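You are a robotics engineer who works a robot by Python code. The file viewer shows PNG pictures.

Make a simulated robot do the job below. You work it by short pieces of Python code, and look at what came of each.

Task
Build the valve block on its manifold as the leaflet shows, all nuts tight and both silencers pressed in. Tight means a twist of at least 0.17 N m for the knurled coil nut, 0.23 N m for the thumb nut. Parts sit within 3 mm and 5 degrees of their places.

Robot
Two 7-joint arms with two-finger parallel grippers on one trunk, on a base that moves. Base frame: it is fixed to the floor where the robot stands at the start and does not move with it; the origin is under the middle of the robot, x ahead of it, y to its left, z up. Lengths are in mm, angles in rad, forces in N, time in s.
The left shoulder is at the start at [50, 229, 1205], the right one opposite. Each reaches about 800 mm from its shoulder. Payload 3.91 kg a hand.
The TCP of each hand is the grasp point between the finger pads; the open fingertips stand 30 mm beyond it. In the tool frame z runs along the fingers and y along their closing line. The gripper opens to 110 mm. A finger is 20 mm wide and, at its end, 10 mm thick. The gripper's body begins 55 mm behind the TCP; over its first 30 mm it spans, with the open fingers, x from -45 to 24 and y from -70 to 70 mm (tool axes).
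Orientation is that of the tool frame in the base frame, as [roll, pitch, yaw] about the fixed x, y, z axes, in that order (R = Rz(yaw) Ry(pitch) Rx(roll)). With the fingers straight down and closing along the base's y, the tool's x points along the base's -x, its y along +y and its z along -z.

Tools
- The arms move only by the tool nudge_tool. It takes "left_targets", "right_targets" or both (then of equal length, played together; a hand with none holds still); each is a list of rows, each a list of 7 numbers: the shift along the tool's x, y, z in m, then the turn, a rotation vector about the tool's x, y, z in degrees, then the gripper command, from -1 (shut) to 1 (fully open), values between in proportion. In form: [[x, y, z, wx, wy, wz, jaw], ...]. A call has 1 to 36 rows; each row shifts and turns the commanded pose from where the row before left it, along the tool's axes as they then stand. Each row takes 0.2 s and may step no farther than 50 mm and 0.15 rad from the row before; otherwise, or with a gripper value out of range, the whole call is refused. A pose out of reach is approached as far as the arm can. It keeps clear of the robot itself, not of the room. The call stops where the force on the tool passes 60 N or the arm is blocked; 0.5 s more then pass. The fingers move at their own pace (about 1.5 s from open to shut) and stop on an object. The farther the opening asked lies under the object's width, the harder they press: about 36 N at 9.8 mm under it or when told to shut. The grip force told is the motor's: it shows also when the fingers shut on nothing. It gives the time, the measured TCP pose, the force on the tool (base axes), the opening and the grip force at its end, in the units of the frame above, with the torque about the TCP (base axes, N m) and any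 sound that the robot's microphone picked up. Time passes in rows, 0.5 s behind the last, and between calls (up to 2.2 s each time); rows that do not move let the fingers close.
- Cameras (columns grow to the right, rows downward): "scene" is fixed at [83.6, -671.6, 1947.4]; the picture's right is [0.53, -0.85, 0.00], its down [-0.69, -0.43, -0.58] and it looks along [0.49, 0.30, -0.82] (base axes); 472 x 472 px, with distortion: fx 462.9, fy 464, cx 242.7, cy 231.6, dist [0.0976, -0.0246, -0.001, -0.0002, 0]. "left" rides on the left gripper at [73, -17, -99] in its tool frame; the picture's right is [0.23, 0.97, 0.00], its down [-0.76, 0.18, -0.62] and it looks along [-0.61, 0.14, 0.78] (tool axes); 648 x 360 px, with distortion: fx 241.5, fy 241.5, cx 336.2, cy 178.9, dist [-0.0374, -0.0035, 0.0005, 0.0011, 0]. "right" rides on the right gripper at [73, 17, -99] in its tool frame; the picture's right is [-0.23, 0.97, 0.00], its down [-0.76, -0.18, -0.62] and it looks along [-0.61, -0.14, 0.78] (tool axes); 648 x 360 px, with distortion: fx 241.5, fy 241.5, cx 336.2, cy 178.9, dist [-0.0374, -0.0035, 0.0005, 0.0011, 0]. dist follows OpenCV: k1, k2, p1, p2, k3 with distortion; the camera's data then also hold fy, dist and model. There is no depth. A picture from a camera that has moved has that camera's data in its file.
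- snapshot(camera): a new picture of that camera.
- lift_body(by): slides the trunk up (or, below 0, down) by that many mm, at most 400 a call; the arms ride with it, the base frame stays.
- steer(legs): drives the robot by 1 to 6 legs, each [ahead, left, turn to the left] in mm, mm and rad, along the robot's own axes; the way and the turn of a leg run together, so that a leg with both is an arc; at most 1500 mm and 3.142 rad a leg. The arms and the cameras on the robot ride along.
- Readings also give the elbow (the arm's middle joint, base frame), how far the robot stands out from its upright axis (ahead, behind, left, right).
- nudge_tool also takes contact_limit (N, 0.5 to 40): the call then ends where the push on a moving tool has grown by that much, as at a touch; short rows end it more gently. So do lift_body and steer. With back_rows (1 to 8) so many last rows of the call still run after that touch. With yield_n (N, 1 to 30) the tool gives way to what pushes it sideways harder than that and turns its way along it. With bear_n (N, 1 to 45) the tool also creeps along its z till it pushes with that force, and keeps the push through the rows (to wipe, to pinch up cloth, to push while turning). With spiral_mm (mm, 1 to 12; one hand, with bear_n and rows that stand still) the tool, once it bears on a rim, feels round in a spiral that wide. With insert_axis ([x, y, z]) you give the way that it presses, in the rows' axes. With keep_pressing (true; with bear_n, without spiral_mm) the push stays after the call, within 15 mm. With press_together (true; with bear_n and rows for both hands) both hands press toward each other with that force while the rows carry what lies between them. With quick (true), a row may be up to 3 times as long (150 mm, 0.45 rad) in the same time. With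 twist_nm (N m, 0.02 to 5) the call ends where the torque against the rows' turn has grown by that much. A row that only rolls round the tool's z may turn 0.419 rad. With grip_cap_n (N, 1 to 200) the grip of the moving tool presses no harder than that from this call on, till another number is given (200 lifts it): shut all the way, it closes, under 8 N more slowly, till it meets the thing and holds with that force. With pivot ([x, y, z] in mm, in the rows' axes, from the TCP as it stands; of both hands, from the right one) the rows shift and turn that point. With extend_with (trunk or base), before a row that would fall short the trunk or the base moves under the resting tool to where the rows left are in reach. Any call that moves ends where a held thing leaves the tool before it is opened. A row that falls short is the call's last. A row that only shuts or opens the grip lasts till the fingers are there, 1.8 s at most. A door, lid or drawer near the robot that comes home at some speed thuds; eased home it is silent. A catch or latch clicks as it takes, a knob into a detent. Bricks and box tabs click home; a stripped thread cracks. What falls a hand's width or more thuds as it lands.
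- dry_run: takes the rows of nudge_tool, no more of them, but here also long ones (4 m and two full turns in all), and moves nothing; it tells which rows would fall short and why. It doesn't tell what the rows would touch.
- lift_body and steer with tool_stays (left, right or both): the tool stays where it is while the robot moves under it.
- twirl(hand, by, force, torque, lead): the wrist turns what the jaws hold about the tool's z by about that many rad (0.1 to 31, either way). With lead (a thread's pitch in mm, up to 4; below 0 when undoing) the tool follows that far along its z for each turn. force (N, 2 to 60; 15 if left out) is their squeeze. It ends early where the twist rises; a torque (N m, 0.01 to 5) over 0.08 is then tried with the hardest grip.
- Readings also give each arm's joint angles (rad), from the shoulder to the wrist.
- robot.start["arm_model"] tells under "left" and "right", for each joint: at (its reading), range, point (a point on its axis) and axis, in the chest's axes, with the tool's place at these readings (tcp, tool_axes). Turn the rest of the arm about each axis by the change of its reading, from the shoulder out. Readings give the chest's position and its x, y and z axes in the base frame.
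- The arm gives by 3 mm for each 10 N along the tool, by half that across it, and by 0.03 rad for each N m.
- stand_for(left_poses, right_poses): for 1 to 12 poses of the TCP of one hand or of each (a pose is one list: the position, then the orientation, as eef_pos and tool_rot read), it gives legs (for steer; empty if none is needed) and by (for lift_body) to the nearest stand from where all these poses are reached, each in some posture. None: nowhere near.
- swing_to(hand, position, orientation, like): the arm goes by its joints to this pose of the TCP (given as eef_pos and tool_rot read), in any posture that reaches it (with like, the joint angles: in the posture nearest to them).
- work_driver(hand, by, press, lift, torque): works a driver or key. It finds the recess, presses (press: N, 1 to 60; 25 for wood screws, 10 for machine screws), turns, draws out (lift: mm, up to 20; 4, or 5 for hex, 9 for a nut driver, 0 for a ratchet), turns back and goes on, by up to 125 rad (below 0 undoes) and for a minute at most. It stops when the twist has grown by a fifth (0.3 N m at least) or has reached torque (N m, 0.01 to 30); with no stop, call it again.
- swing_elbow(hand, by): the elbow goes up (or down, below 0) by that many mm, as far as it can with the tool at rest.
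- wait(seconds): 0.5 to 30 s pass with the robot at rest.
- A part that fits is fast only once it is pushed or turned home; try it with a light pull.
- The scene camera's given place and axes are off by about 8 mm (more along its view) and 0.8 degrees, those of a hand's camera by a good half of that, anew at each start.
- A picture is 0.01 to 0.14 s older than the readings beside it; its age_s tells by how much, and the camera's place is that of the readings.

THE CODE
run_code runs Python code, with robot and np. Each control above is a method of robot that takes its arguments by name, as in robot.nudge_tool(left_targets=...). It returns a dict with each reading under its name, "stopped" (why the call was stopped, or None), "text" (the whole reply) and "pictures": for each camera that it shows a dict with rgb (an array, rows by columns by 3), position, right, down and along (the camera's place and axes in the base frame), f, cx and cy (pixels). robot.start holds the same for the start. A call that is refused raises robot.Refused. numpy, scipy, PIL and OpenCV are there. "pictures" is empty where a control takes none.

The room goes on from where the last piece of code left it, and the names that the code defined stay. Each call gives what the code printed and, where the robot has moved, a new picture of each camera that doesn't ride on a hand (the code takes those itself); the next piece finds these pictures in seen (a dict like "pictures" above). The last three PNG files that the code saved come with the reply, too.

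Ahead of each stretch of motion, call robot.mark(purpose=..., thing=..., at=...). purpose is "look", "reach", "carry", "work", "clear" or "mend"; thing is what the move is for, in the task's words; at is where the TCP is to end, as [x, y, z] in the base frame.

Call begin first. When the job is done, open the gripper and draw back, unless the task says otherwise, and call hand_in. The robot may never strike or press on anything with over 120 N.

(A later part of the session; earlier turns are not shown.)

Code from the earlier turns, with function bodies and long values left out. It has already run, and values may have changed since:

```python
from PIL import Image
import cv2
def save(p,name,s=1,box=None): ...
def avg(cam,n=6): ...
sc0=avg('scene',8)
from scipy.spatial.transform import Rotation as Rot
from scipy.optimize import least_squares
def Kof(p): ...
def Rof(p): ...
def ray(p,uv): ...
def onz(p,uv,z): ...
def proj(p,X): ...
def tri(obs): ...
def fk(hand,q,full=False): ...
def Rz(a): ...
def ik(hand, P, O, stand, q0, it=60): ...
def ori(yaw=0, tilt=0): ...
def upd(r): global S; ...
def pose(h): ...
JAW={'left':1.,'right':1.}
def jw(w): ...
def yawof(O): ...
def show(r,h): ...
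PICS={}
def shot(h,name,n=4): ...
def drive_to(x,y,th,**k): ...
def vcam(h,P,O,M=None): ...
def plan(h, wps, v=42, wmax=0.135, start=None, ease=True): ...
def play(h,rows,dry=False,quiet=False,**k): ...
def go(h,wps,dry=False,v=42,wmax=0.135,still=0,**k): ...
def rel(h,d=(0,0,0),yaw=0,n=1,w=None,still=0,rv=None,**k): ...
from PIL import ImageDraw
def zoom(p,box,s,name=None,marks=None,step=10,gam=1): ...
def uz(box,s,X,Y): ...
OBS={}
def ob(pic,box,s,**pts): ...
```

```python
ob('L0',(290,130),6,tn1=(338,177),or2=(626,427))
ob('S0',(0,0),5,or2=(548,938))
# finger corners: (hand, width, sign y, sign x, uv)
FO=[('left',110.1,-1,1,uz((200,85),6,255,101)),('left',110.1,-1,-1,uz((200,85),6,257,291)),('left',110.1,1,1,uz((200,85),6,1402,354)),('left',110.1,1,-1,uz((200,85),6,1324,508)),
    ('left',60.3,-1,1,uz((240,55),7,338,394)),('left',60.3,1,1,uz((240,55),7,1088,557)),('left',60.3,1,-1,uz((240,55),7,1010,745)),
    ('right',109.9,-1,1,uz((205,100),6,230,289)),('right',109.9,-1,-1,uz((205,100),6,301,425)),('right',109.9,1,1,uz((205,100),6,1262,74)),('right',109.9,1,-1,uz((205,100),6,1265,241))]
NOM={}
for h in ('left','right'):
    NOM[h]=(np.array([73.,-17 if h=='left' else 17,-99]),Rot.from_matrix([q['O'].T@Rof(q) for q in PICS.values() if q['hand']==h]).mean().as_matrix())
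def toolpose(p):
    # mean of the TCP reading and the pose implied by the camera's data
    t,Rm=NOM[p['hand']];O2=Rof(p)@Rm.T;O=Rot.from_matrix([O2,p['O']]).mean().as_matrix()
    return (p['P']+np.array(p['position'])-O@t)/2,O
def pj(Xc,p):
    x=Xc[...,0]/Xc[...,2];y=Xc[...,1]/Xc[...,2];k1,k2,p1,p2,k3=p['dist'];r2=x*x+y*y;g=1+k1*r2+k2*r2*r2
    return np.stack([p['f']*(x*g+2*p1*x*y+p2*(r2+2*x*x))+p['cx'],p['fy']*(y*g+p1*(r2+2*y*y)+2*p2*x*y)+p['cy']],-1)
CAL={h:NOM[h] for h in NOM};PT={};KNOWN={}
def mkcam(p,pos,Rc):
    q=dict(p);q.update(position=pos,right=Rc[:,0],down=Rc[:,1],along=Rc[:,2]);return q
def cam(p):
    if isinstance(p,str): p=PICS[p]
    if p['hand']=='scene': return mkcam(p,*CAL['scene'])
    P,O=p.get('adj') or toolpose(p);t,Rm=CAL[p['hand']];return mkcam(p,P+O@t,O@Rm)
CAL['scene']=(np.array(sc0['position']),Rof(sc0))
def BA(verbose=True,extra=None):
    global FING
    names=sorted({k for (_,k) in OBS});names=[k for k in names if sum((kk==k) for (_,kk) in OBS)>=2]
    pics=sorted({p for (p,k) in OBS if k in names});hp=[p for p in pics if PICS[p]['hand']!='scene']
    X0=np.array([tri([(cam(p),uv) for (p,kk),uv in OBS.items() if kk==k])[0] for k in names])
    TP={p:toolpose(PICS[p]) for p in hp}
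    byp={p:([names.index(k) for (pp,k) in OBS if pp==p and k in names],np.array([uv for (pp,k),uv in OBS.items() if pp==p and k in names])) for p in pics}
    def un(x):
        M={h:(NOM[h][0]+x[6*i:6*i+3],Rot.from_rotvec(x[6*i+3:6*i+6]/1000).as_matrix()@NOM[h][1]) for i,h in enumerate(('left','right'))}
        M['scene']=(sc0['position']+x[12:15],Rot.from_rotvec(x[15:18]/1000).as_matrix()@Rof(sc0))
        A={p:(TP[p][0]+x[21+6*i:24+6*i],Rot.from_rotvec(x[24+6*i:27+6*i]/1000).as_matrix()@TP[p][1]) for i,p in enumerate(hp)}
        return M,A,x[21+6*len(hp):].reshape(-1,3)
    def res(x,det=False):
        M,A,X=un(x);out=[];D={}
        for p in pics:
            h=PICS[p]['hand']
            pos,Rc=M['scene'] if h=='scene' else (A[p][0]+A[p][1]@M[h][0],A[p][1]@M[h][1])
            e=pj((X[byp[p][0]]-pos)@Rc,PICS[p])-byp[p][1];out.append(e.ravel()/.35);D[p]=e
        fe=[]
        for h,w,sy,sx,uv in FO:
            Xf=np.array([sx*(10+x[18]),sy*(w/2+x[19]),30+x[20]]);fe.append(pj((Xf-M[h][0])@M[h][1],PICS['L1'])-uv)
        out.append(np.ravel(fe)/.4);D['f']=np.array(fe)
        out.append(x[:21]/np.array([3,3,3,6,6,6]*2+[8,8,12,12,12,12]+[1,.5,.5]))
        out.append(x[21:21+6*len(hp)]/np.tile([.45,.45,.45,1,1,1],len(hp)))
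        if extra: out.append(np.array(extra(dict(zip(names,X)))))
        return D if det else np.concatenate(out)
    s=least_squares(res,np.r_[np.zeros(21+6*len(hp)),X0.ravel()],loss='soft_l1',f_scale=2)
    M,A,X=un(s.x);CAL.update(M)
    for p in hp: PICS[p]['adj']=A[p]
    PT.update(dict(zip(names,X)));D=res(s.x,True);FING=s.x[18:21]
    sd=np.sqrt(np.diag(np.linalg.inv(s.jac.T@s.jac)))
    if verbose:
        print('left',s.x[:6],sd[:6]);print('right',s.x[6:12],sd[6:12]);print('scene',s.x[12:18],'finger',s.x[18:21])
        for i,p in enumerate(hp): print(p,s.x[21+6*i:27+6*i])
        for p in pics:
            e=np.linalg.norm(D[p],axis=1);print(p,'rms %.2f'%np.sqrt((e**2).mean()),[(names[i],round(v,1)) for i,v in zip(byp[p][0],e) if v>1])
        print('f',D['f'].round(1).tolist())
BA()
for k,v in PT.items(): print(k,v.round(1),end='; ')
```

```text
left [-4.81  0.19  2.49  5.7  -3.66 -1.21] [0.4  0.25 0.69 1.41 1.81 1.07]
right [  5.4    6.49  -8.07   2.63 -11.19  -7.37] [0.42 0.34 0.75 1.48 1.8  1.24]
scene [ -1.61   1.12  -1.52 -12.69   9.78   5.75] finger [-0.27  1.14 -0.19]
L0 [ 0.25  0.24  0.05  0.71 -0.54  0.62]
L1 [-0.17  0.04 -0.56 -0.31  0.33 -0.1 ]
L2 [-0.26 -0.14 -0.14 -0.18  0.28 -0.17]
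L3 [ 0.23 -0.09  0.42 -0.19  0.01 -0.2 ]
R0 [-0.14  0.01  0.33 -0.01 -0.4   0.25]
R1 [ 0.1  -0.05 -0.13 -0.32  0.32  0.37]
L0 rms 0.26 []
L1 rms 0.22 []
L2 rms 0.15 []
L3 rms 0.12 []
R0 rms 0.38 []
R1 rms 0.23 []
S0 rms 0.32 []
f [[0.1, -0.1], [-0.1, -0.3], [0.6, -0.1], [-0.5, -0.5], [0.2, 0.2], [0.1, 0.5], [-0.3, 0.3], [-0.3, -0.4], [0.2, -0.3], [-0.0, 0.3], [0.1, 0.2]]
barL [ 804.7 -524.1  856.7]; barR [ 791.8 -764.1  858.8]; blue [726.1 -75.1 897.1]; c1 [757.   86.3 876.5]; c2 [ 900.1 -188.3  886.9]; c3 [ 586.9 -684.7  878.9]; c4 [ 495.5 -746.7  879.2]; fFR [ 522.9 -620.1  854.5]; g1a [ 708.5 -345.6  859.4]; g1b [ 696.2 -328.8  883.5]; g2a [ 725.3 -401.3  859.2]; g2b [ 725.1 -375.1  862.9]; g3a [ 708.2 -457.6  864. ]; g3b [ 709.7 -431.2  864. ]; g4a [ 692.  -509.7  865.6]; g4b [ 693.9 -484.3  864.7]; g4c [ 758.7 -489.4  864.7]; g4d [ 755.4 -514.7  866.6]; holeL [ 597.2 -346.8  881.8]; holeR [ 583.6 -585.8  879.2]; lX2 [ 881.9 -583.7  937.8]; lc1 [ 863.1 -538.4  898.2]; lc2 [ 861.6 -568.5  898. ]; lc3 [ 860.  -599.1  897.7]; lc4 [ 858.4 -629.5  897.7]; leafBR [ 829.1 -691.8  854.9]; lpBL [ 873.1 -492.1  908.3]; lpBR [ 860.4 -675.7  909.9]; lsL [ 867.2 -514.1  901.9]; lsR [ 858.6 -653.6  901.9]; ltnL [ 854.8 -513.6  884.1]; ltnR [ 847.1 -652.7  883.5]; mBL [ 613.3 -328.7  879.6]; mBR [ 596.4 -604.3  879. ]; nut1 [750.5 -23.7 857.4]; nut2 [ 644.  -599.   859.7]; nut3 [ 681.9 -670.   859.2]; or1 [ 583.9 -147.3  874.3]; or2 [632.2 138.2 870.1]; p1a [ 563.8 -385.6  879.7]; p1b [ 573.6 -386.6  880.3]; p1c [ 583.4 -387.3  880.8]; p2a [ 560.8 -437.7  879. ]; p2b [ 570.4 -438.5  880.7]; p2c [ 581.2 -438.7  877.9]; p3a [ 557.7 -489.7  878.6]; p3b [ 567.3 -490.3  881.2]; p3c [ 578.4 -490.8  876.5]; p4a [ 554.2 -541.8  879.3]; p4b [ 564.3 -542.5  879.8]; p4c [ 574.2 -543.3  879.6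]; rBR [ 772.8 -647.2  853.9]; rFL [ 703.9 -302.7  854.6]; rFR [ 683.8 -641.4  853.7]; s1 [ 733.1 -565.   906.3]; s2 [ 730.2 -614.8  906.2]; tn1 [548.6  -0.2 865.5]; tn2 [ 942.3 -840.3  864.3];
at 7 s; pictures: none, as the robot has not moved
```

```python
for k in [k for k in OBS if k[1] in('g1b',)]: del OBS[k]
from scipy import ndimage as ndi
def ortho(c,ctr,z,half=(40,40),s=8,yaw=0,O=None):
    # top view: up = +x (turned by yaw), left = +y
    c=cam(c) if isinstance(c,str) else c
    a=(np.arange(int(2*half[0]*s))+.5)/s;b=(np.arange(int(2*half[1]*s))+.5)/s
    U,V=np.meshgrid(half[0]-a,half[1]-b,indexing='ij');Rr=Rz(np.radians(yaw)) if O is None else O
    X=np.array([ctr[0],ctr[1],z])+U[...,None]*Rr[:,0]+V[...,None]*Rr[:,1]
    uv=pj((X-c['position'])@Rof(c),c).astype(np.float32)
    return cv2.remap(np.asarray(c['rgb']).astype(np.uint8),uv[...,0],uv[...,1],cv2.INTER_CUBIC),U,V,X
def oshow(c,ctr,z,half=(40,40),s=8,yaw=0,name=None,circ=(),lines=(),gam=1,O=None):
    im,U,V,X=ortho(c,ctr,z,half,s,yaw,O)
    if gam!=1: im=(255*(im/255.)**gam).astype(np.uint8)
    im=Image.fromarray(im);d=ImageDraw.Draw(im);f=lambda u,v:((half[1]-v)*s,(half[0]-u)*s)
    for u in range(-int(half[0])//5*5,int(half[0])+1,5):
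        y=f(u,0)[1];d.line([0,y,10 if u%10==0 else 5,y],fill=(255,0,255))
        if u%10==0:d.text((12,y-5),str(u),fill=(255,0,255))
    for v in range(-int(half[1])//5*5,int(half[1])+1,5):
        x=f(0,v)[0];d.line([x,0,x,10 if v%10==0 else 5],fill=(255,0,255))
        if v%10==0:d.text((x-5,12),str(v),fill=(255,0,255))
    for u,v,r in circ:
        x,y=f(u,v);d.ellipse([x-r*s,y-r*s,x+r*s,y+r*s],outline=(255,0,0));d.point([x,y],fill=(255,0,0))
    for l in lines: d.line([f(*q) for q in l],fill=(255,0,0))
    if name: im.save(name)
    return im
def hcat(ims,name):
    W=sum(i.width for i in ims)+6*len(ims);H=max(i.height for i in ims);o=Image.new('RGB',(W,H));x=0
    for i in ims:o.paste(i,(x,0));x+=i.width+6
    o.save(name)
def rect(l,w,u=0,v=0): return [(u+l/2,v+w/2),(u+l/2,v-w/2),(u-l/2,v-w/2),(u-l/2,v+w/2),(u+l/2,v+w/2)]
def green(im):
    im=im.astype(float);return (im[...,1]-np.maximum(im[...,0],im[...,2]))/(im[...,1]+10)
def gholes(c,ctr,z,yaw,s=8,O=None):
    im,U,V,X=ortho(c,ctr,z,(42,20),s,yaw,O);g=green(im);m=g>0.5*np.percentile(g,85)
    lab,n=ndi.label(~m);out=[]
    for i in range(1,n+1):
        k=lab==i;A=k.sum()/s/s
        if 6<A<45 and not(k[0].any() or k[-1].any() or k[:,0].any() or k[:,-1].any()): out.append((U[k].mean(),V[k].mean(),2*np.sqrt(A/np.pi),*X[k].mean(0)))
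    return np.array(out)
c=cam('L3');G={}
for n,uv in [('g1',uz((240,55),7,1066,545)),('g2',uz((240,55),7,618,598)),('g3',uz((240,55),7,188,425)),('g4',uz((15,5),6,1112,498))]:
    G[n]=onz(c,uv,865);print(n,G[n]);print(gholes(c,G[n],865,-3.4))
hcat([oshow(c,G[n],865,(42,22),8,-3.4,lines=[rect(65,25)]) for n in G],'a.png')
```

```text
g1 [ 738.88 -334.72  865.  ]
[[  -0.03    0.14    5.54  738.86 -334.59  865.  ]
 [ -10.14   -0.17    4.4   728.75 -334.3   865.  ]
 [ -24.11   -0.64    5.04  714.78 -333.93  865.  ]]
g2 [ 756.23 -390.26  865.  ]
[[  23.9     0.2     4.33  780.1  -391.48  865.  ]
 [   9.87    0.09    4.92  766.09 -390.76  865.  ]
 [  -0.26    0.01    4.73  755.98 -390.23  865.  ]
 [ -10.15    0.08    4.7   746.11 -389.57  865.  ]
 [ -24.22    0.16    4.89  732.06 -388.66  865.  ]]
g3 [ 740.85 -446.05  865.  ]
[[  -9.96    0.06    5.3   730.91 -445.4   865.  ]
 [ -23.92   -0.05    3.93  716.97 -444.68  865.  ]]
g4 [ 724.91 -499.92  865.  ]
[[  24.29   -0.06    5.13  749.14 -501.43  865.  ]
 [  10.2     0.16    5.3   735.1  -500.37  865.  ]
 [   0.16    0.41    5.34  725.09 -499.52  865.  ]
 [  -9.84    0.75    5.35  715.12 -498.59  865.  ]
 [ -23.04    1.23    4.3   701.98 -497.33  865.  ]]
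at 7 s; pictures: a.png
```

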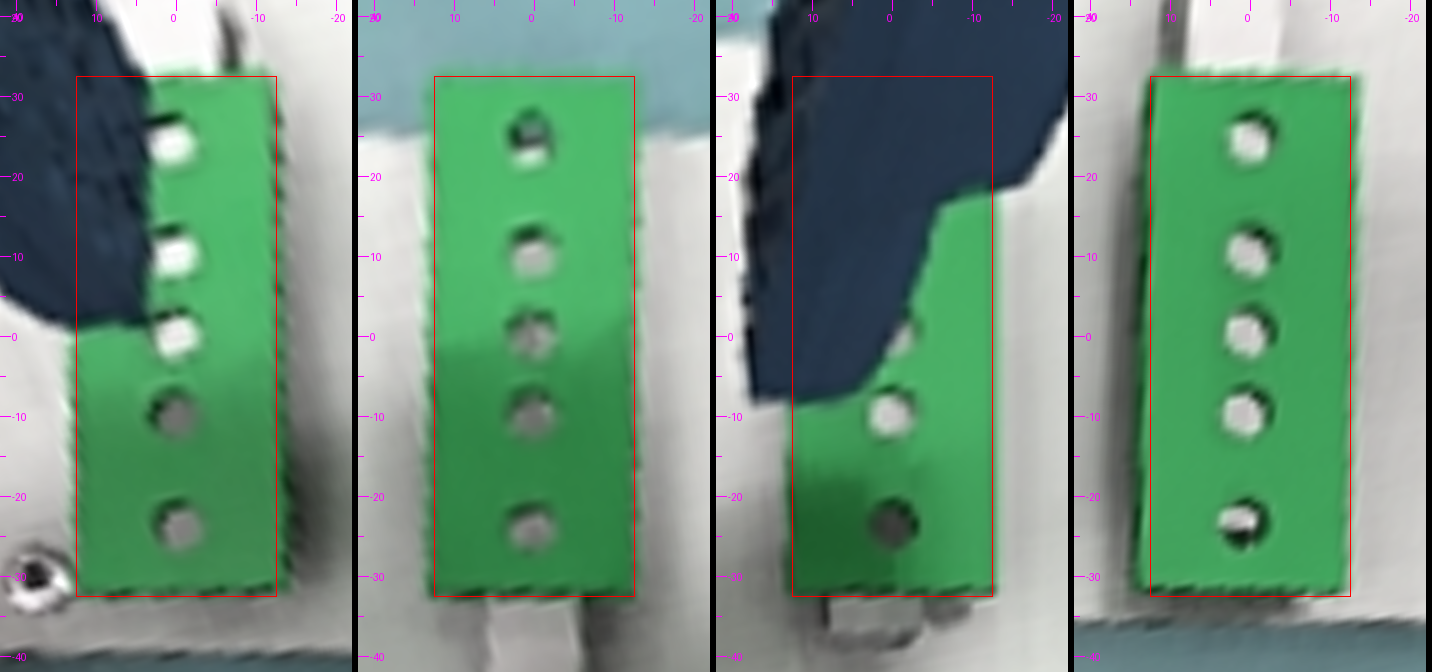

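```python
G={'g1':(739.0,-334.6,-2.0),'g2':(756.1,-390.2,-3.4),'g3':(740.8,-446.05,-3.3),'g4':(725,-499.6,-5.0)}
x,y,a=G['g1']
robot.mark(purpose='reach',thing='first gasket',at=[x,y,891])
go('left',[((x-2,y-4,925),ori(a),40),((x,y,905),ori(a),40)])
p=shot('left','L4');print(toolpose(p)[0],p['P'])
h=gholes(cam(p),(x,y),865,a);print(h)
save(p,'l.png',2)
```

```text
t 8.1 left P [ 740.8 -334.   905. ] yaw -1.81 zax [ 0.05 -0.21] w 40.4 g 0.1 F [0.0, 0.3, -0.2] M [-0.03, -0.01, 0.0] q [ 1.66  0.69 -2.04  1.7  -1.56  1.15 -1.74] chestz 1203.7 | stop: None
    left joints allow a turn about the tool's z of: [1.222, -4.712]
[ 740.14 -334.52  905.2 ] [ 740.8 -334.   905. ]
[[  24.26   -1.15    4.79  763.21 -336.6   865.  ]
 [  10.18   -1.19    4.4   749.13 -336.15  865.  ]
 [   0.45   -1.29    4.22  739.41 -335.9   865.  ]
 [  -9.79   -1.16    4.6   729.18 -335.42  865.  ]
 [ -23.95   -1.25    5.15  715.02 -335.01  865.  ]]
at 8 s; pictures: scene, l.png
```

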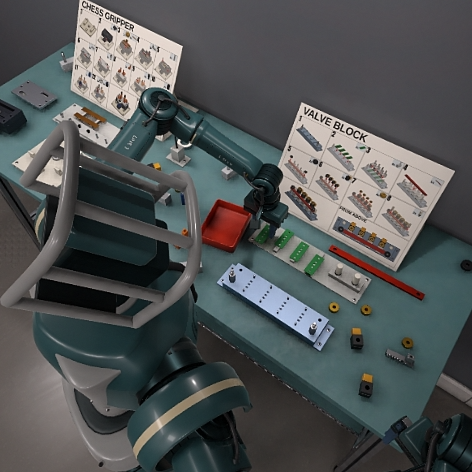

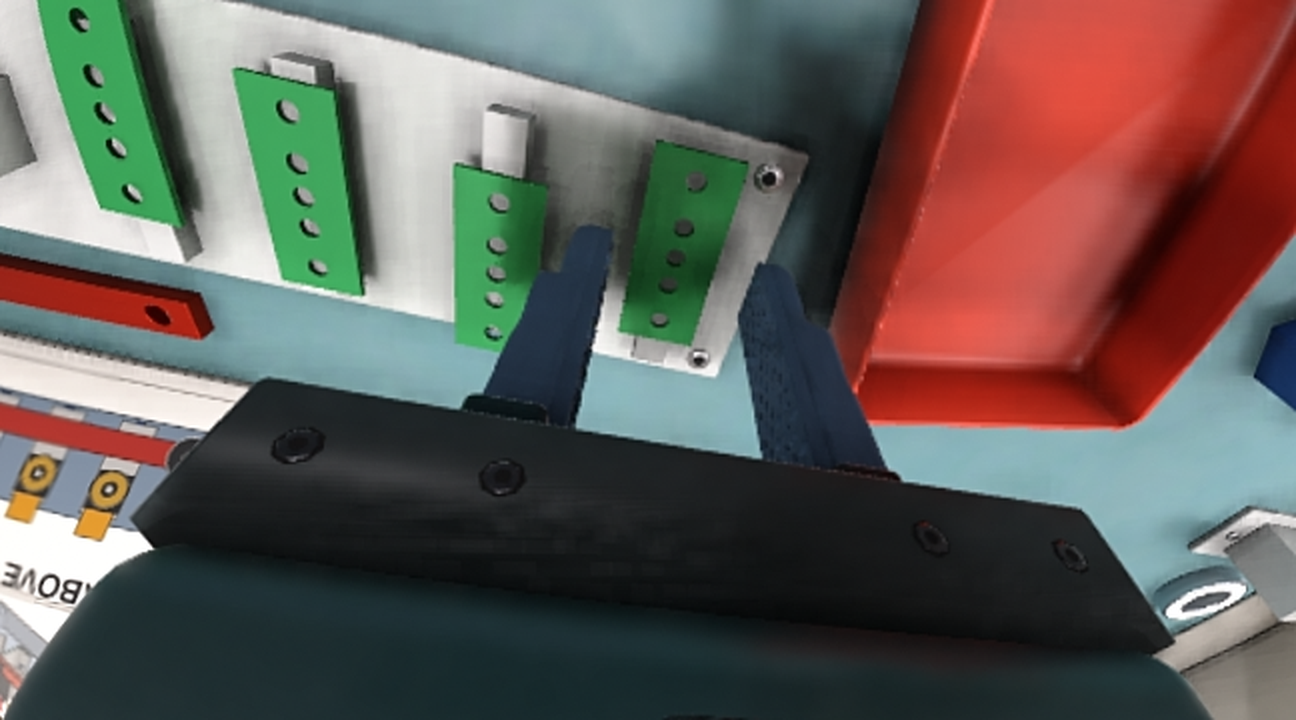

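```python
def addg(pic,gs,z=865):
    c=cam(pic)
    for g in gs:
        h=gholes(c,G[g],z,G[g][2])
        for r in h:
            k=[-24,-10,0,10,24];i=int(np.argmin(np.abs(np.array(k)-r[0])))
            if abs(k[i]-r[0])<2.5 and 4.0<r[2]<6: OBS[(pic,g+'h%d'%i)]=tuple(proj(c,r[3:6])[0])
addg('L3',G);addg('L4',G)
OBS[('L4','rFL')]=uz((0,0),2,810,154);OBS[('L4','barL')]=uz((0,0),2,158,316)
BA()
print({k:v.round(1).tolist() for k,v in PT.items() if 'h' in k and k[0]=='g'})
h=gholes(cam('L4'),(x,y),865,a);print(h)
```

```text
left [-4.8   0.22  2.64  5.77 -4.12 -1.07] [0.4  0.24 0.65 1.28 1.55 1.05]
right [  5.4    6.49  -7.94   2.66 -11.54  -7.27] [0.42 0.34 0.73 1.44 1.71 1.21]
scene [ -1.92   0.89  -2.04 -12.51   9.25   5.69] finger [-0.27  1.11 -0.18]
L0 [ 0.25  0.22  0.05  0.69 -0.52  0.59]
L1 [-0.18  0.04 -0.53 -0.27  0.31 -0.1 ]
L2 [-0.26 -0.18 -0.11 -0.24  0.27 -0.21]
L3 [ 0.27 -0.26  0.53 -0.31 -0.01 -0.3 ]
L4 [-0.04  0.21 -0.14  0.16  0.02  0.08]
R0 [-0.12 -0.01  0.32 -0.08 -0.4   0.22]
R1 [ 0.11 -0.03 -0.11 -0.25  0.27  0.39]
L0 rms 0.27 []
L1 rms 0.23 []
L2 rms 0.15 []
L3 rms 0.13 []
L4 rms 0.09 []
R0 rms 0.38 []
R1 rms 0.23 []
S0 rms 0.32 []
f [[0.1, -0.1], [-0.1, -0.3], [0.6, -0.1], [-0.5, -0.5], [0.2, 0.2], [0.0, 0.5], [-0.3, 0.3], [-0.3, -0.4], [0.2, -0.3], [-0.0, 0.3], [0.1, 0.2]]
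{'g1h0': [713.9, -335.1, 868.0], 'g1h1': [727.6, -335.5, 868.3], 'g1h2': [737.1, -336.1, 869.2], 'g2h0': [731.5, -388.9, 866.3], 'g2h1': [745.5, -389.8, 866.2], 'g2h2': [755.5, -390.5, 866.0], 'g2h3': [765.0, -391.0, 866.7], 'g2h4': [779.1, -391.7, 866.5], 'g3h1': [730.6, -445.3, 866.1], 'g4h1': [715.1, -498.5, 865.5], 'g4h2': [725.1, -499.5, 865.4], 'g4h3': [734.9, -500.3, 865.5], 'g4h4': [748.8, -501.3, 865.7]}
[[  24.12   -0.95    4.79  763.07 -336.39  865.  ]
 [  10.05   -0.99    4.38  749.01 -335.94  865.  ]
 [   0.33   -1.09    4.22  739.3  -335.7   865.  ]
 [  -9.88   -0.95    4.56  729.09 -335.21  865.  ]
 [ -24.03   -1.03    5.15  714.95 -334.79  865.  ]]
at 8 s; pictures: none, as the robot has not moved
```

```python
def tp(name): 
    p=PICS[name];return p.get('adj') or toolpose(p)
def relrows(h,steps,start):
    # steps: list of (P,O,width,nrows) absolute, from the pose 'start' taken as the present one
    Pp,Op=start;rows=[];j=JAW[h]
    for P,O,w,n in steps:
        if w is not None:j=jw(w)
        P=Pp if P is None else np.array(P,float);O=Op if O is None else O
        rv=Rot.from_matrix(Op.T@O).as_rotvec()/n;d=(P-Pp)/n;Oi=Op
        for i in range(n):
            rows.append([float(a) for a in np.r_[Oi.T@d/1000,np.degrees(rv),j]]);Oi=Oi@Rot.from_rotvec(rv).as_matrix()
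        Pp,Op=P,O
    return rows
r=play('left',relrows('left',[((738.8,-335.7,891.5),ori(-2),36,2),(None,None,0,1)],tp('L4')),grip_cap_n=15)
p=shot('left','L5');print(toolpose(p)[0]);save(p,'l.png',2)
```

```text
t 10.0 left P [ 737.5 -335.2  892.9] yaw -1.92 zax [-0.05  0.21] w 25.1 g 14.6 F [-0.2, -0.2, -0.4] M [-0.02, -0.02, 0.02] q [ 1.63  0.68 -2.05  1.68 -1.57  1.13 -1.73] chestz 1203.7 | stop: None
    left joints allow a turn about the tool's z of: [1.222, -4.712]
[ 737.66 -335.56  892.95]
at 10 s; pictures: scene, l.png
```

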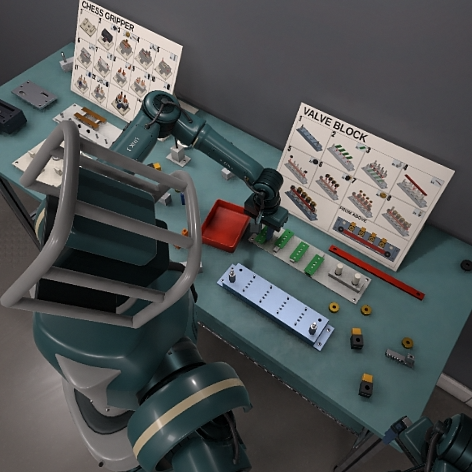

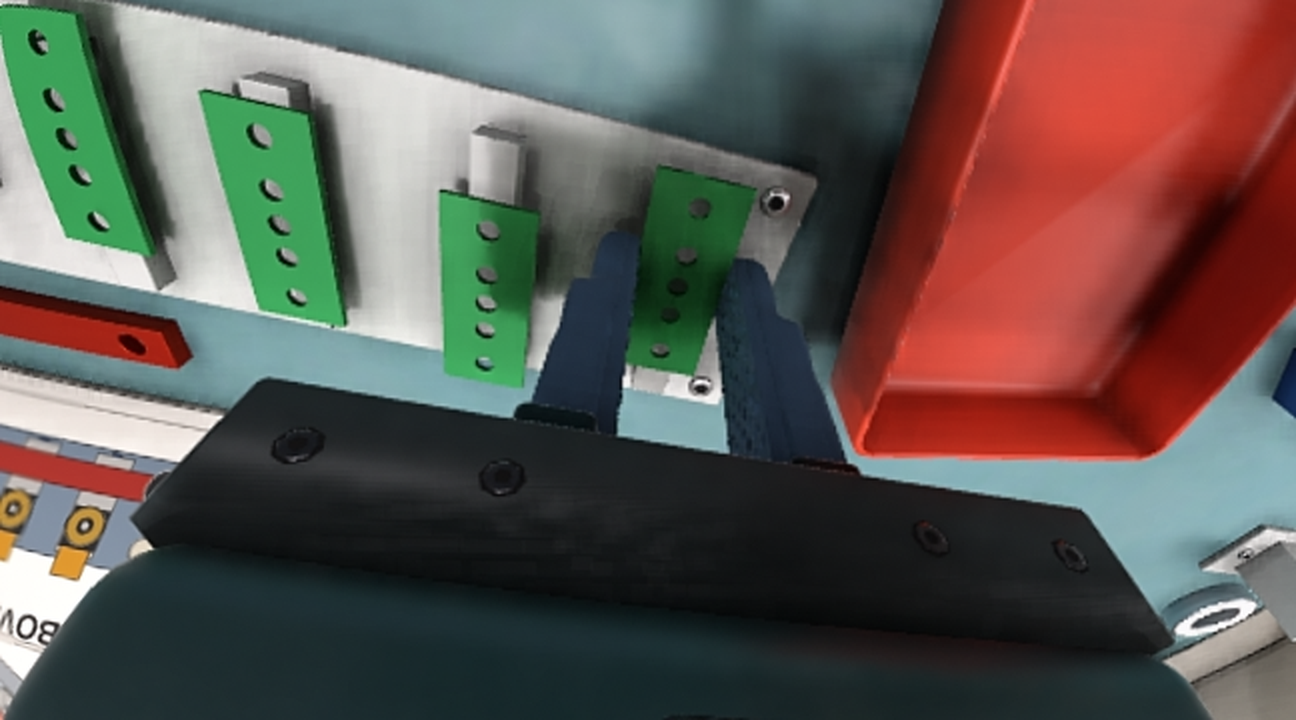

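```python
def toolpt(h,uv,axis,val):
    t,Rm=CAL[h];c=mkcam(PICS['L1'],t,Rm);o,d=ray(c,uv);return o+d*(val-o[axis])/d[axis]
print([toolpt('left',uz((110,0),4,*q),0,10).round(1) for q in [(530,407),(463,397),(385,480),(316,481),(205,583),(80,705)]])
robot.mark(purpose='carry',thing='first gasket',at=[573.6,-386.6,912])
P,O=pose('left')
go('left',[(P+[-2,0,25],None),((680,-358,950),ori(-2.6)),((573.6,-386.6,945),ori(-3.3))])
p=shot('left','L6');print(toolpose(p)[0]);save(p,'l.png',2.5)
```

```text
[array([ 10. , -56. ,  29.1]), array([ 10. , -64.4,  27.9]), array([ 10. , -63.9,   2.8]), array([ 10. , -70. ,  -0.3]), array([ 10. , -69.9, -21.7]), array([ 10. , -69.5, -39.7])]
t 11.8 left P [ 575.  -385.3  942.7] yaw -3.53 zax [ 0.11 -0.16] w 25.1 g 13.8 F [-1.0, 0.5, 0.3] M [0.0, -0.01, 0.02] q [ 1.74  0.48 -1.99  2.11 -1.62  1.21 -1.15] chestz 1202.2 | stop: None
    left joints allow a turn about the tool's z of: [1.745, -4.189]
[ 574.75 -386.21  943.36]
at 12 s; pictures: scene, l.png
```

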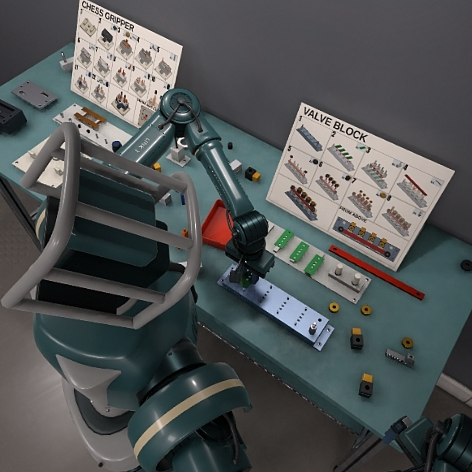

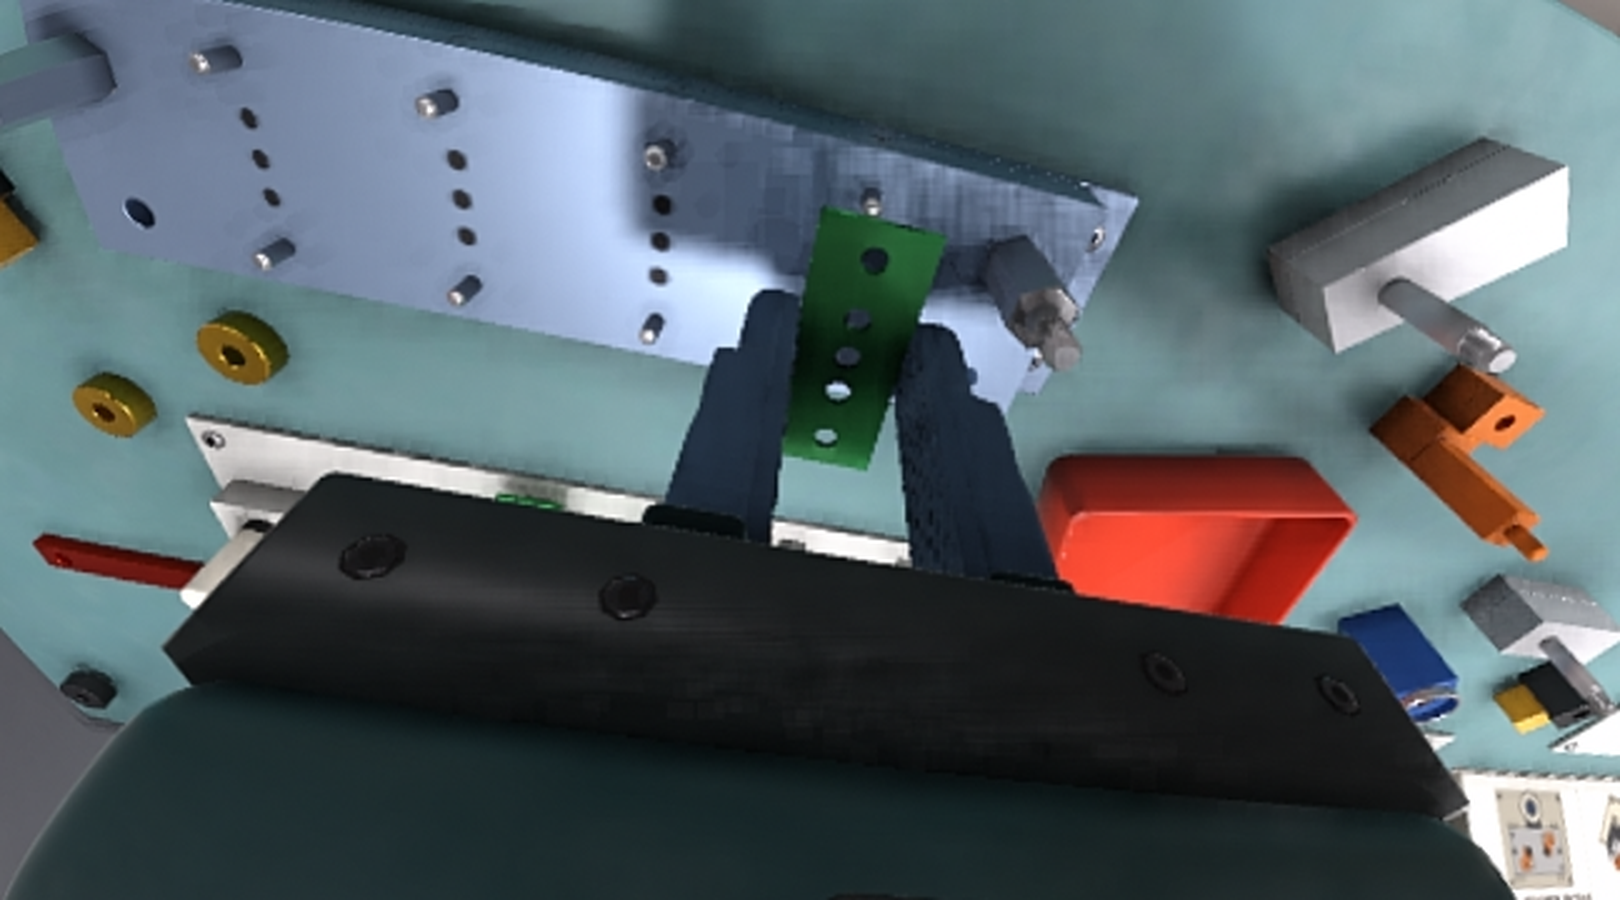

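```python
MAN=np.array([568.9,-464.5,879.8,-3.4])  # x,y,z,yaw
def mp(u,v,h=0,M=None):
    M=MAN if M is None else M;return M[:3]+Rz(np.radians(M[3]))@np.array([u,v,h],float)
def darkblob(c,X,r,s=10):
    im,U,V,W=ortho(c,X,X[2],(r+4,r+4),s);g=im.astype(float).mean(2);rr=np.hypot(U,V)
    bg=np.median(g[(rr>r+2)]);lo=np.percentile(g[rr<r+1.5],8)
    if lo>0.75*bg: return None
    lab,n=ndi.label(g<(bg+lo)/2)
    if n==0: return None
    i=1+int(np.argmax([((lab==k)&(rr<r+1)).sum() for k in range(1,n+1)]));k=lab==i
    d=2*np.sqrt(k.sum()/np.pi)/s
    if abs(d-2*r)>0.35*r+.4 or k[0].any() or k[-1].any() or k[:,0].any() or k[:,-1].any(): return None
    return W[k].mean(0),d
STV=[78,26,-26,-78]
def manobs(pic,stations=(0,1,2,3),holes=()):
    c=cam(pic);out=[]
    for i in stations:
        for n,u in zip('abc',(-10,0,10)):
            X=mp(u,STV[i]);uv=proj(c,X)[0]
            if not(6<uv[0]<642 and 6<uv[1]<354): continue
            b=darkblob(c,X,2.5)
            if b: out.append(('p%d%s'%(i+1,n),(u,STV[i],0),proj(c,b[0])[0],b[1]))
    return out
def fitman(pic,obs,fixz=False):
    c=cam(pic);U=np.array([o[2] for o in obs])
    f=lambda M: np.r_[(proj(c,[mp(*o[1],M=M) for o in obs])-U).ravel()/.2,(M-MAN)/[3,3,.05 if fixz else .6,.2]]
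    s=least_squares(f,MAN,loss='soft_l1');print('man',s.x,'n',len(obs),'rms px %.2f'%(np.sqrt((s.fun[:-4]**2).mean())*.2));return s.x
o=manobs('L6',(1,2,3));print([(a[0],round(a[3],1)) for a in o]);M6=fitman('L6',o)
def toolcam(p):
    p=PICS[p] if isinstance(p,str) else p
    # camera in a frame fixed to the tool: x ahead (= -tool x), y left, z up (= -tool z), origin TCP
    F=np.diag([-1.,1,-1]);t,Rm=CAL[p['hand']];return mkcam(p,F@t,F@Rm)
def ingasket(pic,z0=-27):
    c=toolcam(pic);h=gholes(c,(1,0),z0,0);k=np.array([-24,-10,0,10,24.]);ob_=[]
    off=np.median([r[0]-k[np.argmin(abs(k-r[0]))] for r in h])
    for r in h:
        i=np.argmin(abs(k+off-r[0]))
        if abs(k[i]+off-r[0])<2 and r[2]>3.5: ob_.append((k[i],proj(c,r[3:6])[0]))
    f=lambda M: np.r_[(proj(c,[mp(u,0,M=M) for u,_ in ob_])-np.array([b for _,b in ob_])).ravel()/.25,(M[2]-z0)/.7]
    s=least_squares(f,[1,0,z0,0],loss='soft_l1');print('gasket in hand',s.x,len(ob_),s.fun.round(1));return s.x
g=ingasket('L6');ingasket('L5')
hcat([oshow(toolcam('L6'),g[:2],g[2],(42,22),9,g[3],lines=[rect(64,26)],circ=[(u,0,2.6) for u in(-24,-10,0,10,24)],gam=.6),
 oshow('L6',mp(0,-26,M=M6),M6[2],(42,65),9,M6[3],circ=[(u,v,2.5) for u in(-24,-10,0,10,24) for v in (-52,0,52)])],'a.png')
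```

```text
[('p2a', np.float64(5.0)), ('p2b', np.float64(5.3)), ('p2c', np.float64(5.0)), ('p3a', np.float64(4.9)), ('p3b', np.float64(4.9)), ('p3c', np.float64(4.9)), ('p4a', np.float64(4.5)), ('p4b', np.float64(4.5)), ('p4c', np.float64(4.4))]
man [ 569.16 -464.4   880.1    -3.46] n 9 rms px 0.12
gasket in hand [  1.42   0.06 -27.01  -0.04] 5 [-0.1 -0.4  0.   2.6  0.3 -0.8 -0.4  0.1  0.1  0.  -0. ]
gasket in hand [  1.25  -0.04 -26.61   0.11] 3 [ 0.2 -0.3 -0.4 -0.2  0.2  0.4  0.6]
at 12 s; pictures: a.png
```

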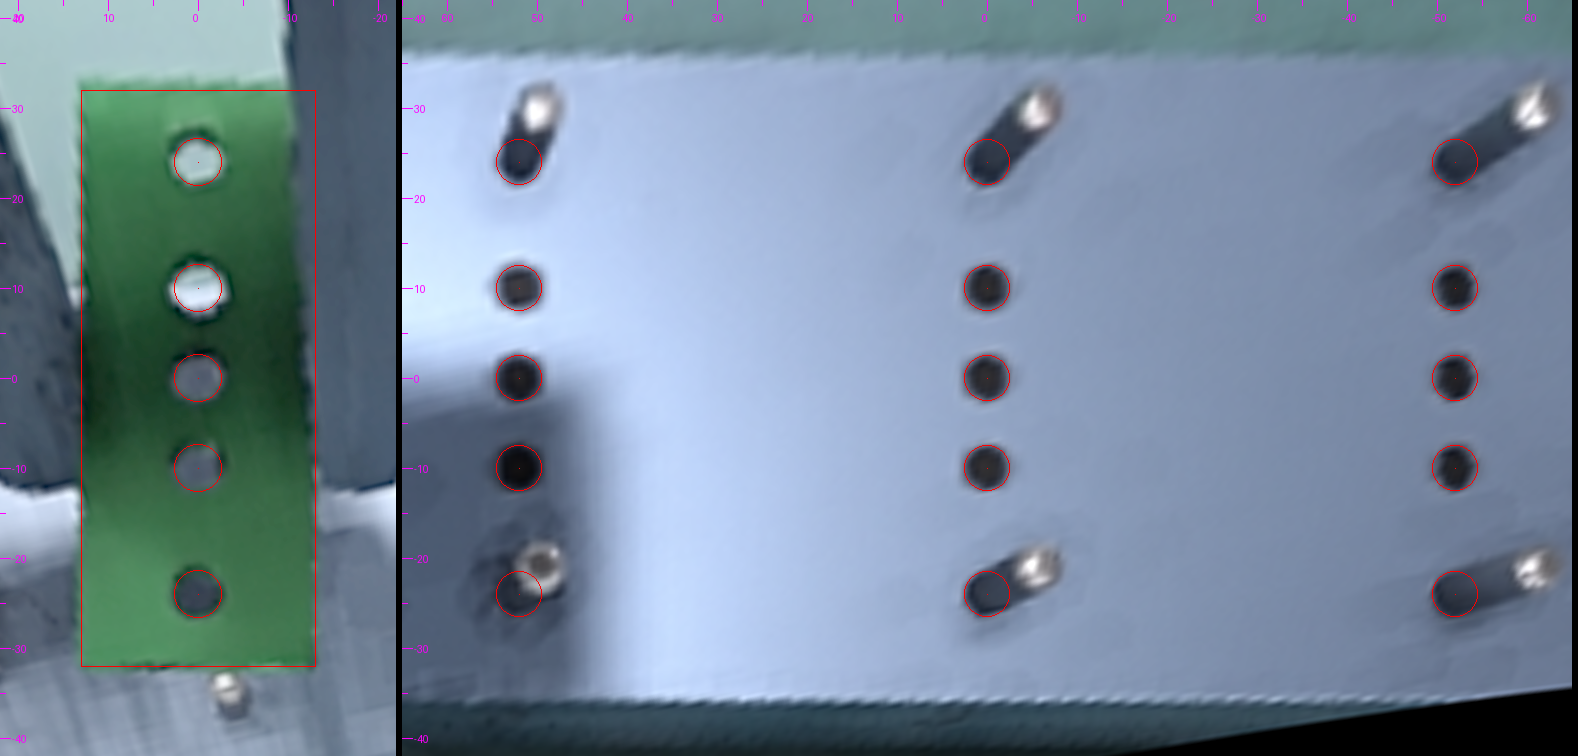

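```python
for a in o: OBS[('L6',a[0])]=tuple(a[2])
OBS[('L6','nut2')]=uz((0,0),2.5,233,356);OBS[('L6','nut3')]=uz((0,0),2.5,104,411);OBS[('L6','rFR')]=uz((0,0),2.5,186,416);OBS[('L6','or1')]=uz((0,0),2.5,1504,422);OBS[('L6','holeR')]=uz((0,0),2.5,139,212)
BA(False)
MAN=fitman('L6',o)
def target(M,u,v,inh,z,dyaw=0):
    a=M[3]+dyaw-inh[3];P=mp(u,v,M=M)-Rz(np.radians(a))@np.array([inh[0],inh[1],0]);P[2]=z;return P,ori(a)
def err(pic,P,O):
    Pn,On=tp(pic);e=P-Pn;r=np.degrees(Rot.from_matrix(O@On.T).as_rotvec());print('to go',e,'rot',r);return e,r
Pt,Ot=target(MAN,0,78,g,922);err('L6',Pt,Ot)
play('left',relrows('left',[(Pt,Ot,None,3)],tp('L6')))
p=shot('left','L7');M7=fitman('L7',manobs('L7',(1,2,3)));g=ingasket('L7');Pt,Ot=target(M7,0,78,g,M7[2]+31);err('L7',Pt,Ot)
zoom(p,(230,50,450,200),6,'a.png',gam=.7)
```

```text
man [ 569.1  -464.3   880.12   -3.48] n 9 rms px 0.12
to go [ -2.26  -0.31 -21.45] rot [0.09 0.11 0.08]
t 12.8 left P [ 573.2 -386.3  922.1] yaw -3.53 zax [ 0.05 -0.15] w 25.1 g 14.0 F [-0.4, -0.7, 0.1] M [0.0, 0.01, -0.04] q [ 1.69  0.46 -2.03  2.09 -1.68  1.17 -1.13] chestz 1206.7 | stop: None
    left joints allow a turn about the tool's z of: [1.745, -4.189]
man [ 569.52 -464.2   880.56   -3.51] n 9 rms px 0.07
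gasket in hand [  1.51   0.05 -27.26   0.24] 5 [ 0.4 -0.4  0.5 -0.  -1.7  0.5 -2.5  1.9  2.5 -1.9 -0.4]
to go [ -0.63   0.45 -10.29] rot [ 0.09  0.02 -0.2 ]
at 13 s; pictures: scene, a.png
```

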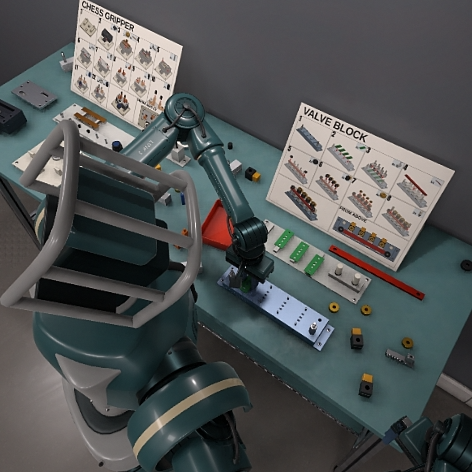

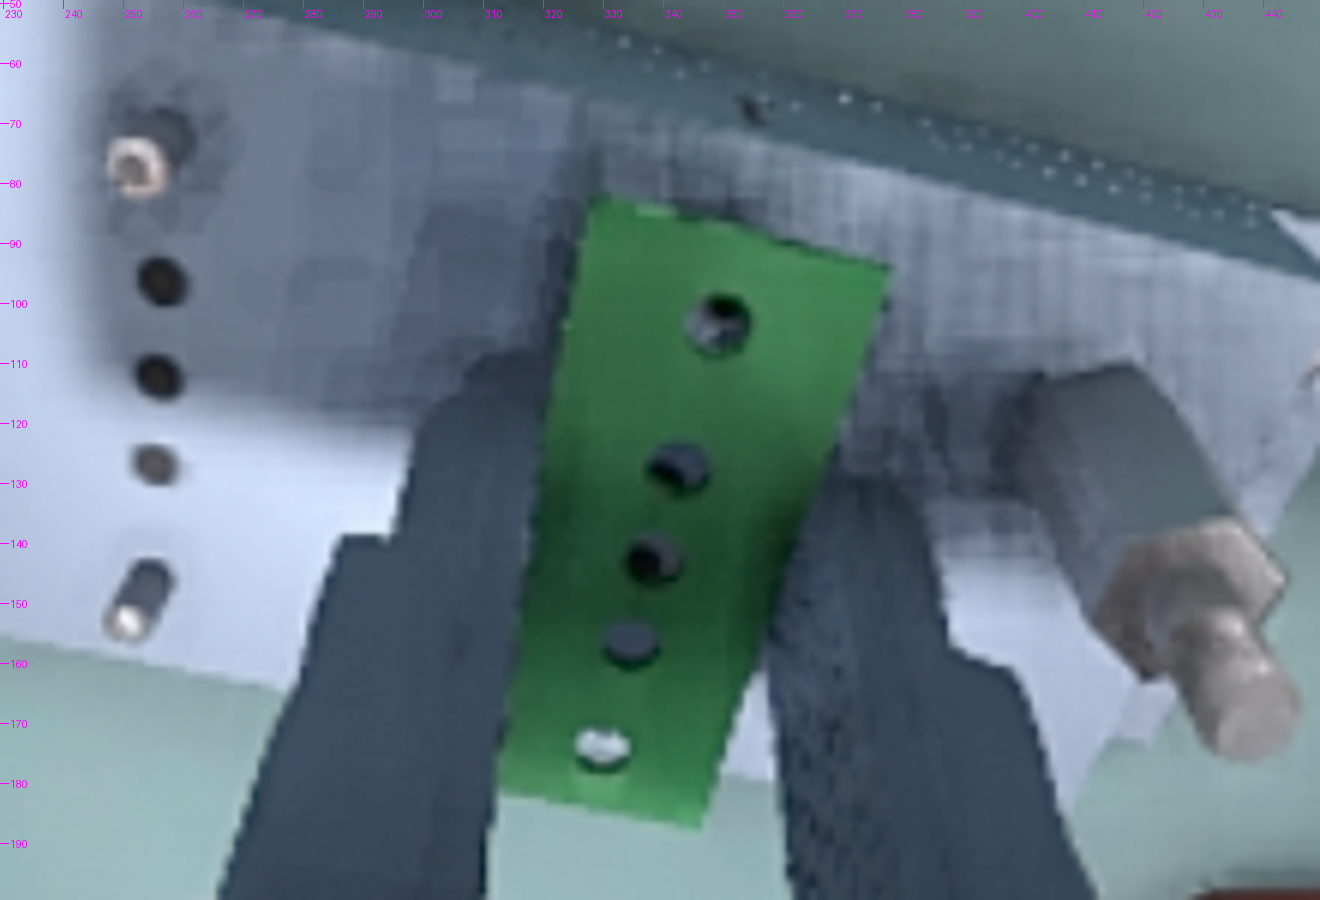

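```python
g=np.array([1.42,.06,-27,0]);Pt,Ot=target(M7,0,78,g,M7[2]+31.3);Pn,On=tp('L7')
play('left',relrows('left',[([Pt[0],Pt[1],Pn[2]-1],Ot,None,1),(Pt,Ot,None,3)],tp('L7')),contact_limit=4)
p=shot('left','L8');M8=fitman('L8',manobs('L8',(1,2,3)));err('L8',*target(M8,0,78,g,M8[2]+31))
zoom(p,(230,50,450,200),6,'a.png',gam=.7)
```

```text
t 14.1 left P [ 572.8 -387.7  919.2] yaw -3.59 zax [ 0.11 -0.04] w 25.1 g 13.7 F [-0.2, 1.0, 0.0] M [0.0, -0.01, 0.0] q [ 1.68  0.46 -2.03  2.08 -1.69  1.16 -1.13] chestz 1206.7 | stop: stopped in row 4 (left hand): the force on the tool changed by as much as was asked; the commanded pose now lies on the row's line, as far along as the tool got
    left joints allow a turn about the tool's z of: [1.745, -4.189] / stopped in row 4 (left hand): the force on the tool changed by as much as was asked; the commanded pose now lies on the row's line, as far along as the tool got
man [ 569.27 -464.95  881.29   -3.52] n 9 rms px 0.07
to go [-0.39  0.69 -7.5 ] rot [0.06 0.07 0.08]
at 14 s; pictures: scene, a.png
```

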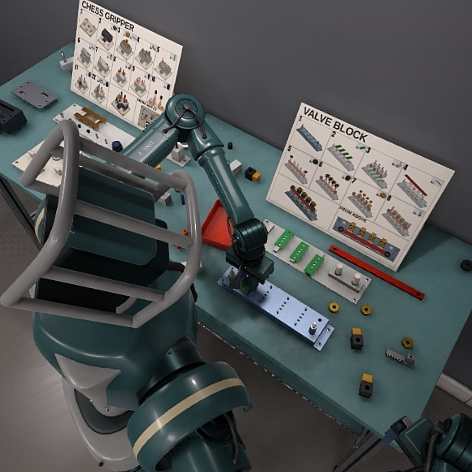

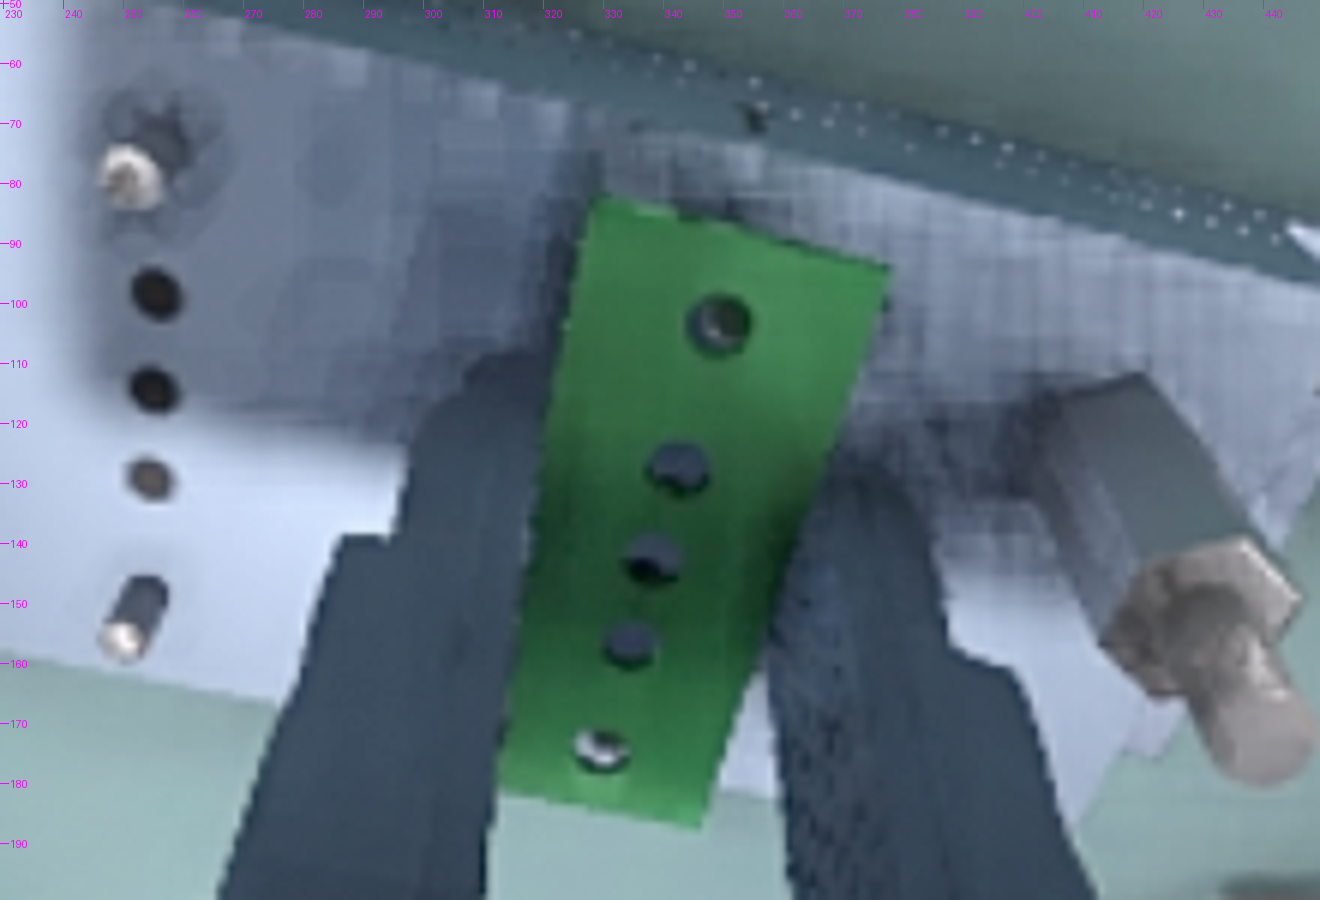

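```python
Pn,On=tp('L8')
play('left',relrows('left',[(Pn+[-.45,.8,.3],On,None,1),(None,None,None,1),(Pn+[-.45,.8,-7.2],On,None,4)],tp('L8')),contact_limit=5)
p=shot('left','L9');M9=fitman('L9',manobs('L9',(1,2,3)));err('L9',*target(M9,0,78,g,M9[2]+31))
zoom(p,(230,50,450,200),6,'a.png',gam=.7)
```

```text
t 15.9 left P [ 572.  -385.6  913.9] yaw -3.13 zax [ 0.11 -0.04] w 25.1 g 14.1 F [0.9, -0.6, -0.4] M [-0.03, 0.01, -0.05] q [ 1.67  0.46 -2.04  2.08 -1.7   1.16 -1.12] chestz 1206.7 | stop: stopped in row 6 (left hand): the force on the tool changed by as much as was asked; the commanded pose now lies on the row's line, as far along as the tool got
    left joints allow a turn about the tool's z of: [1.745, -4.189] / stopped in row 6 (left hand): the force on the tool changed by as much as was asked; the commanded pose now lies on the row's line, as far along as the tool got
man [ 568.95 -463.93  880.41   -3.47] n 9 rms px 0.07
to go [ 0.18 -0.54 -2.98] rot [ 0.    0.06 -0.28]
at 16 s; pictures: scene, a.png
```

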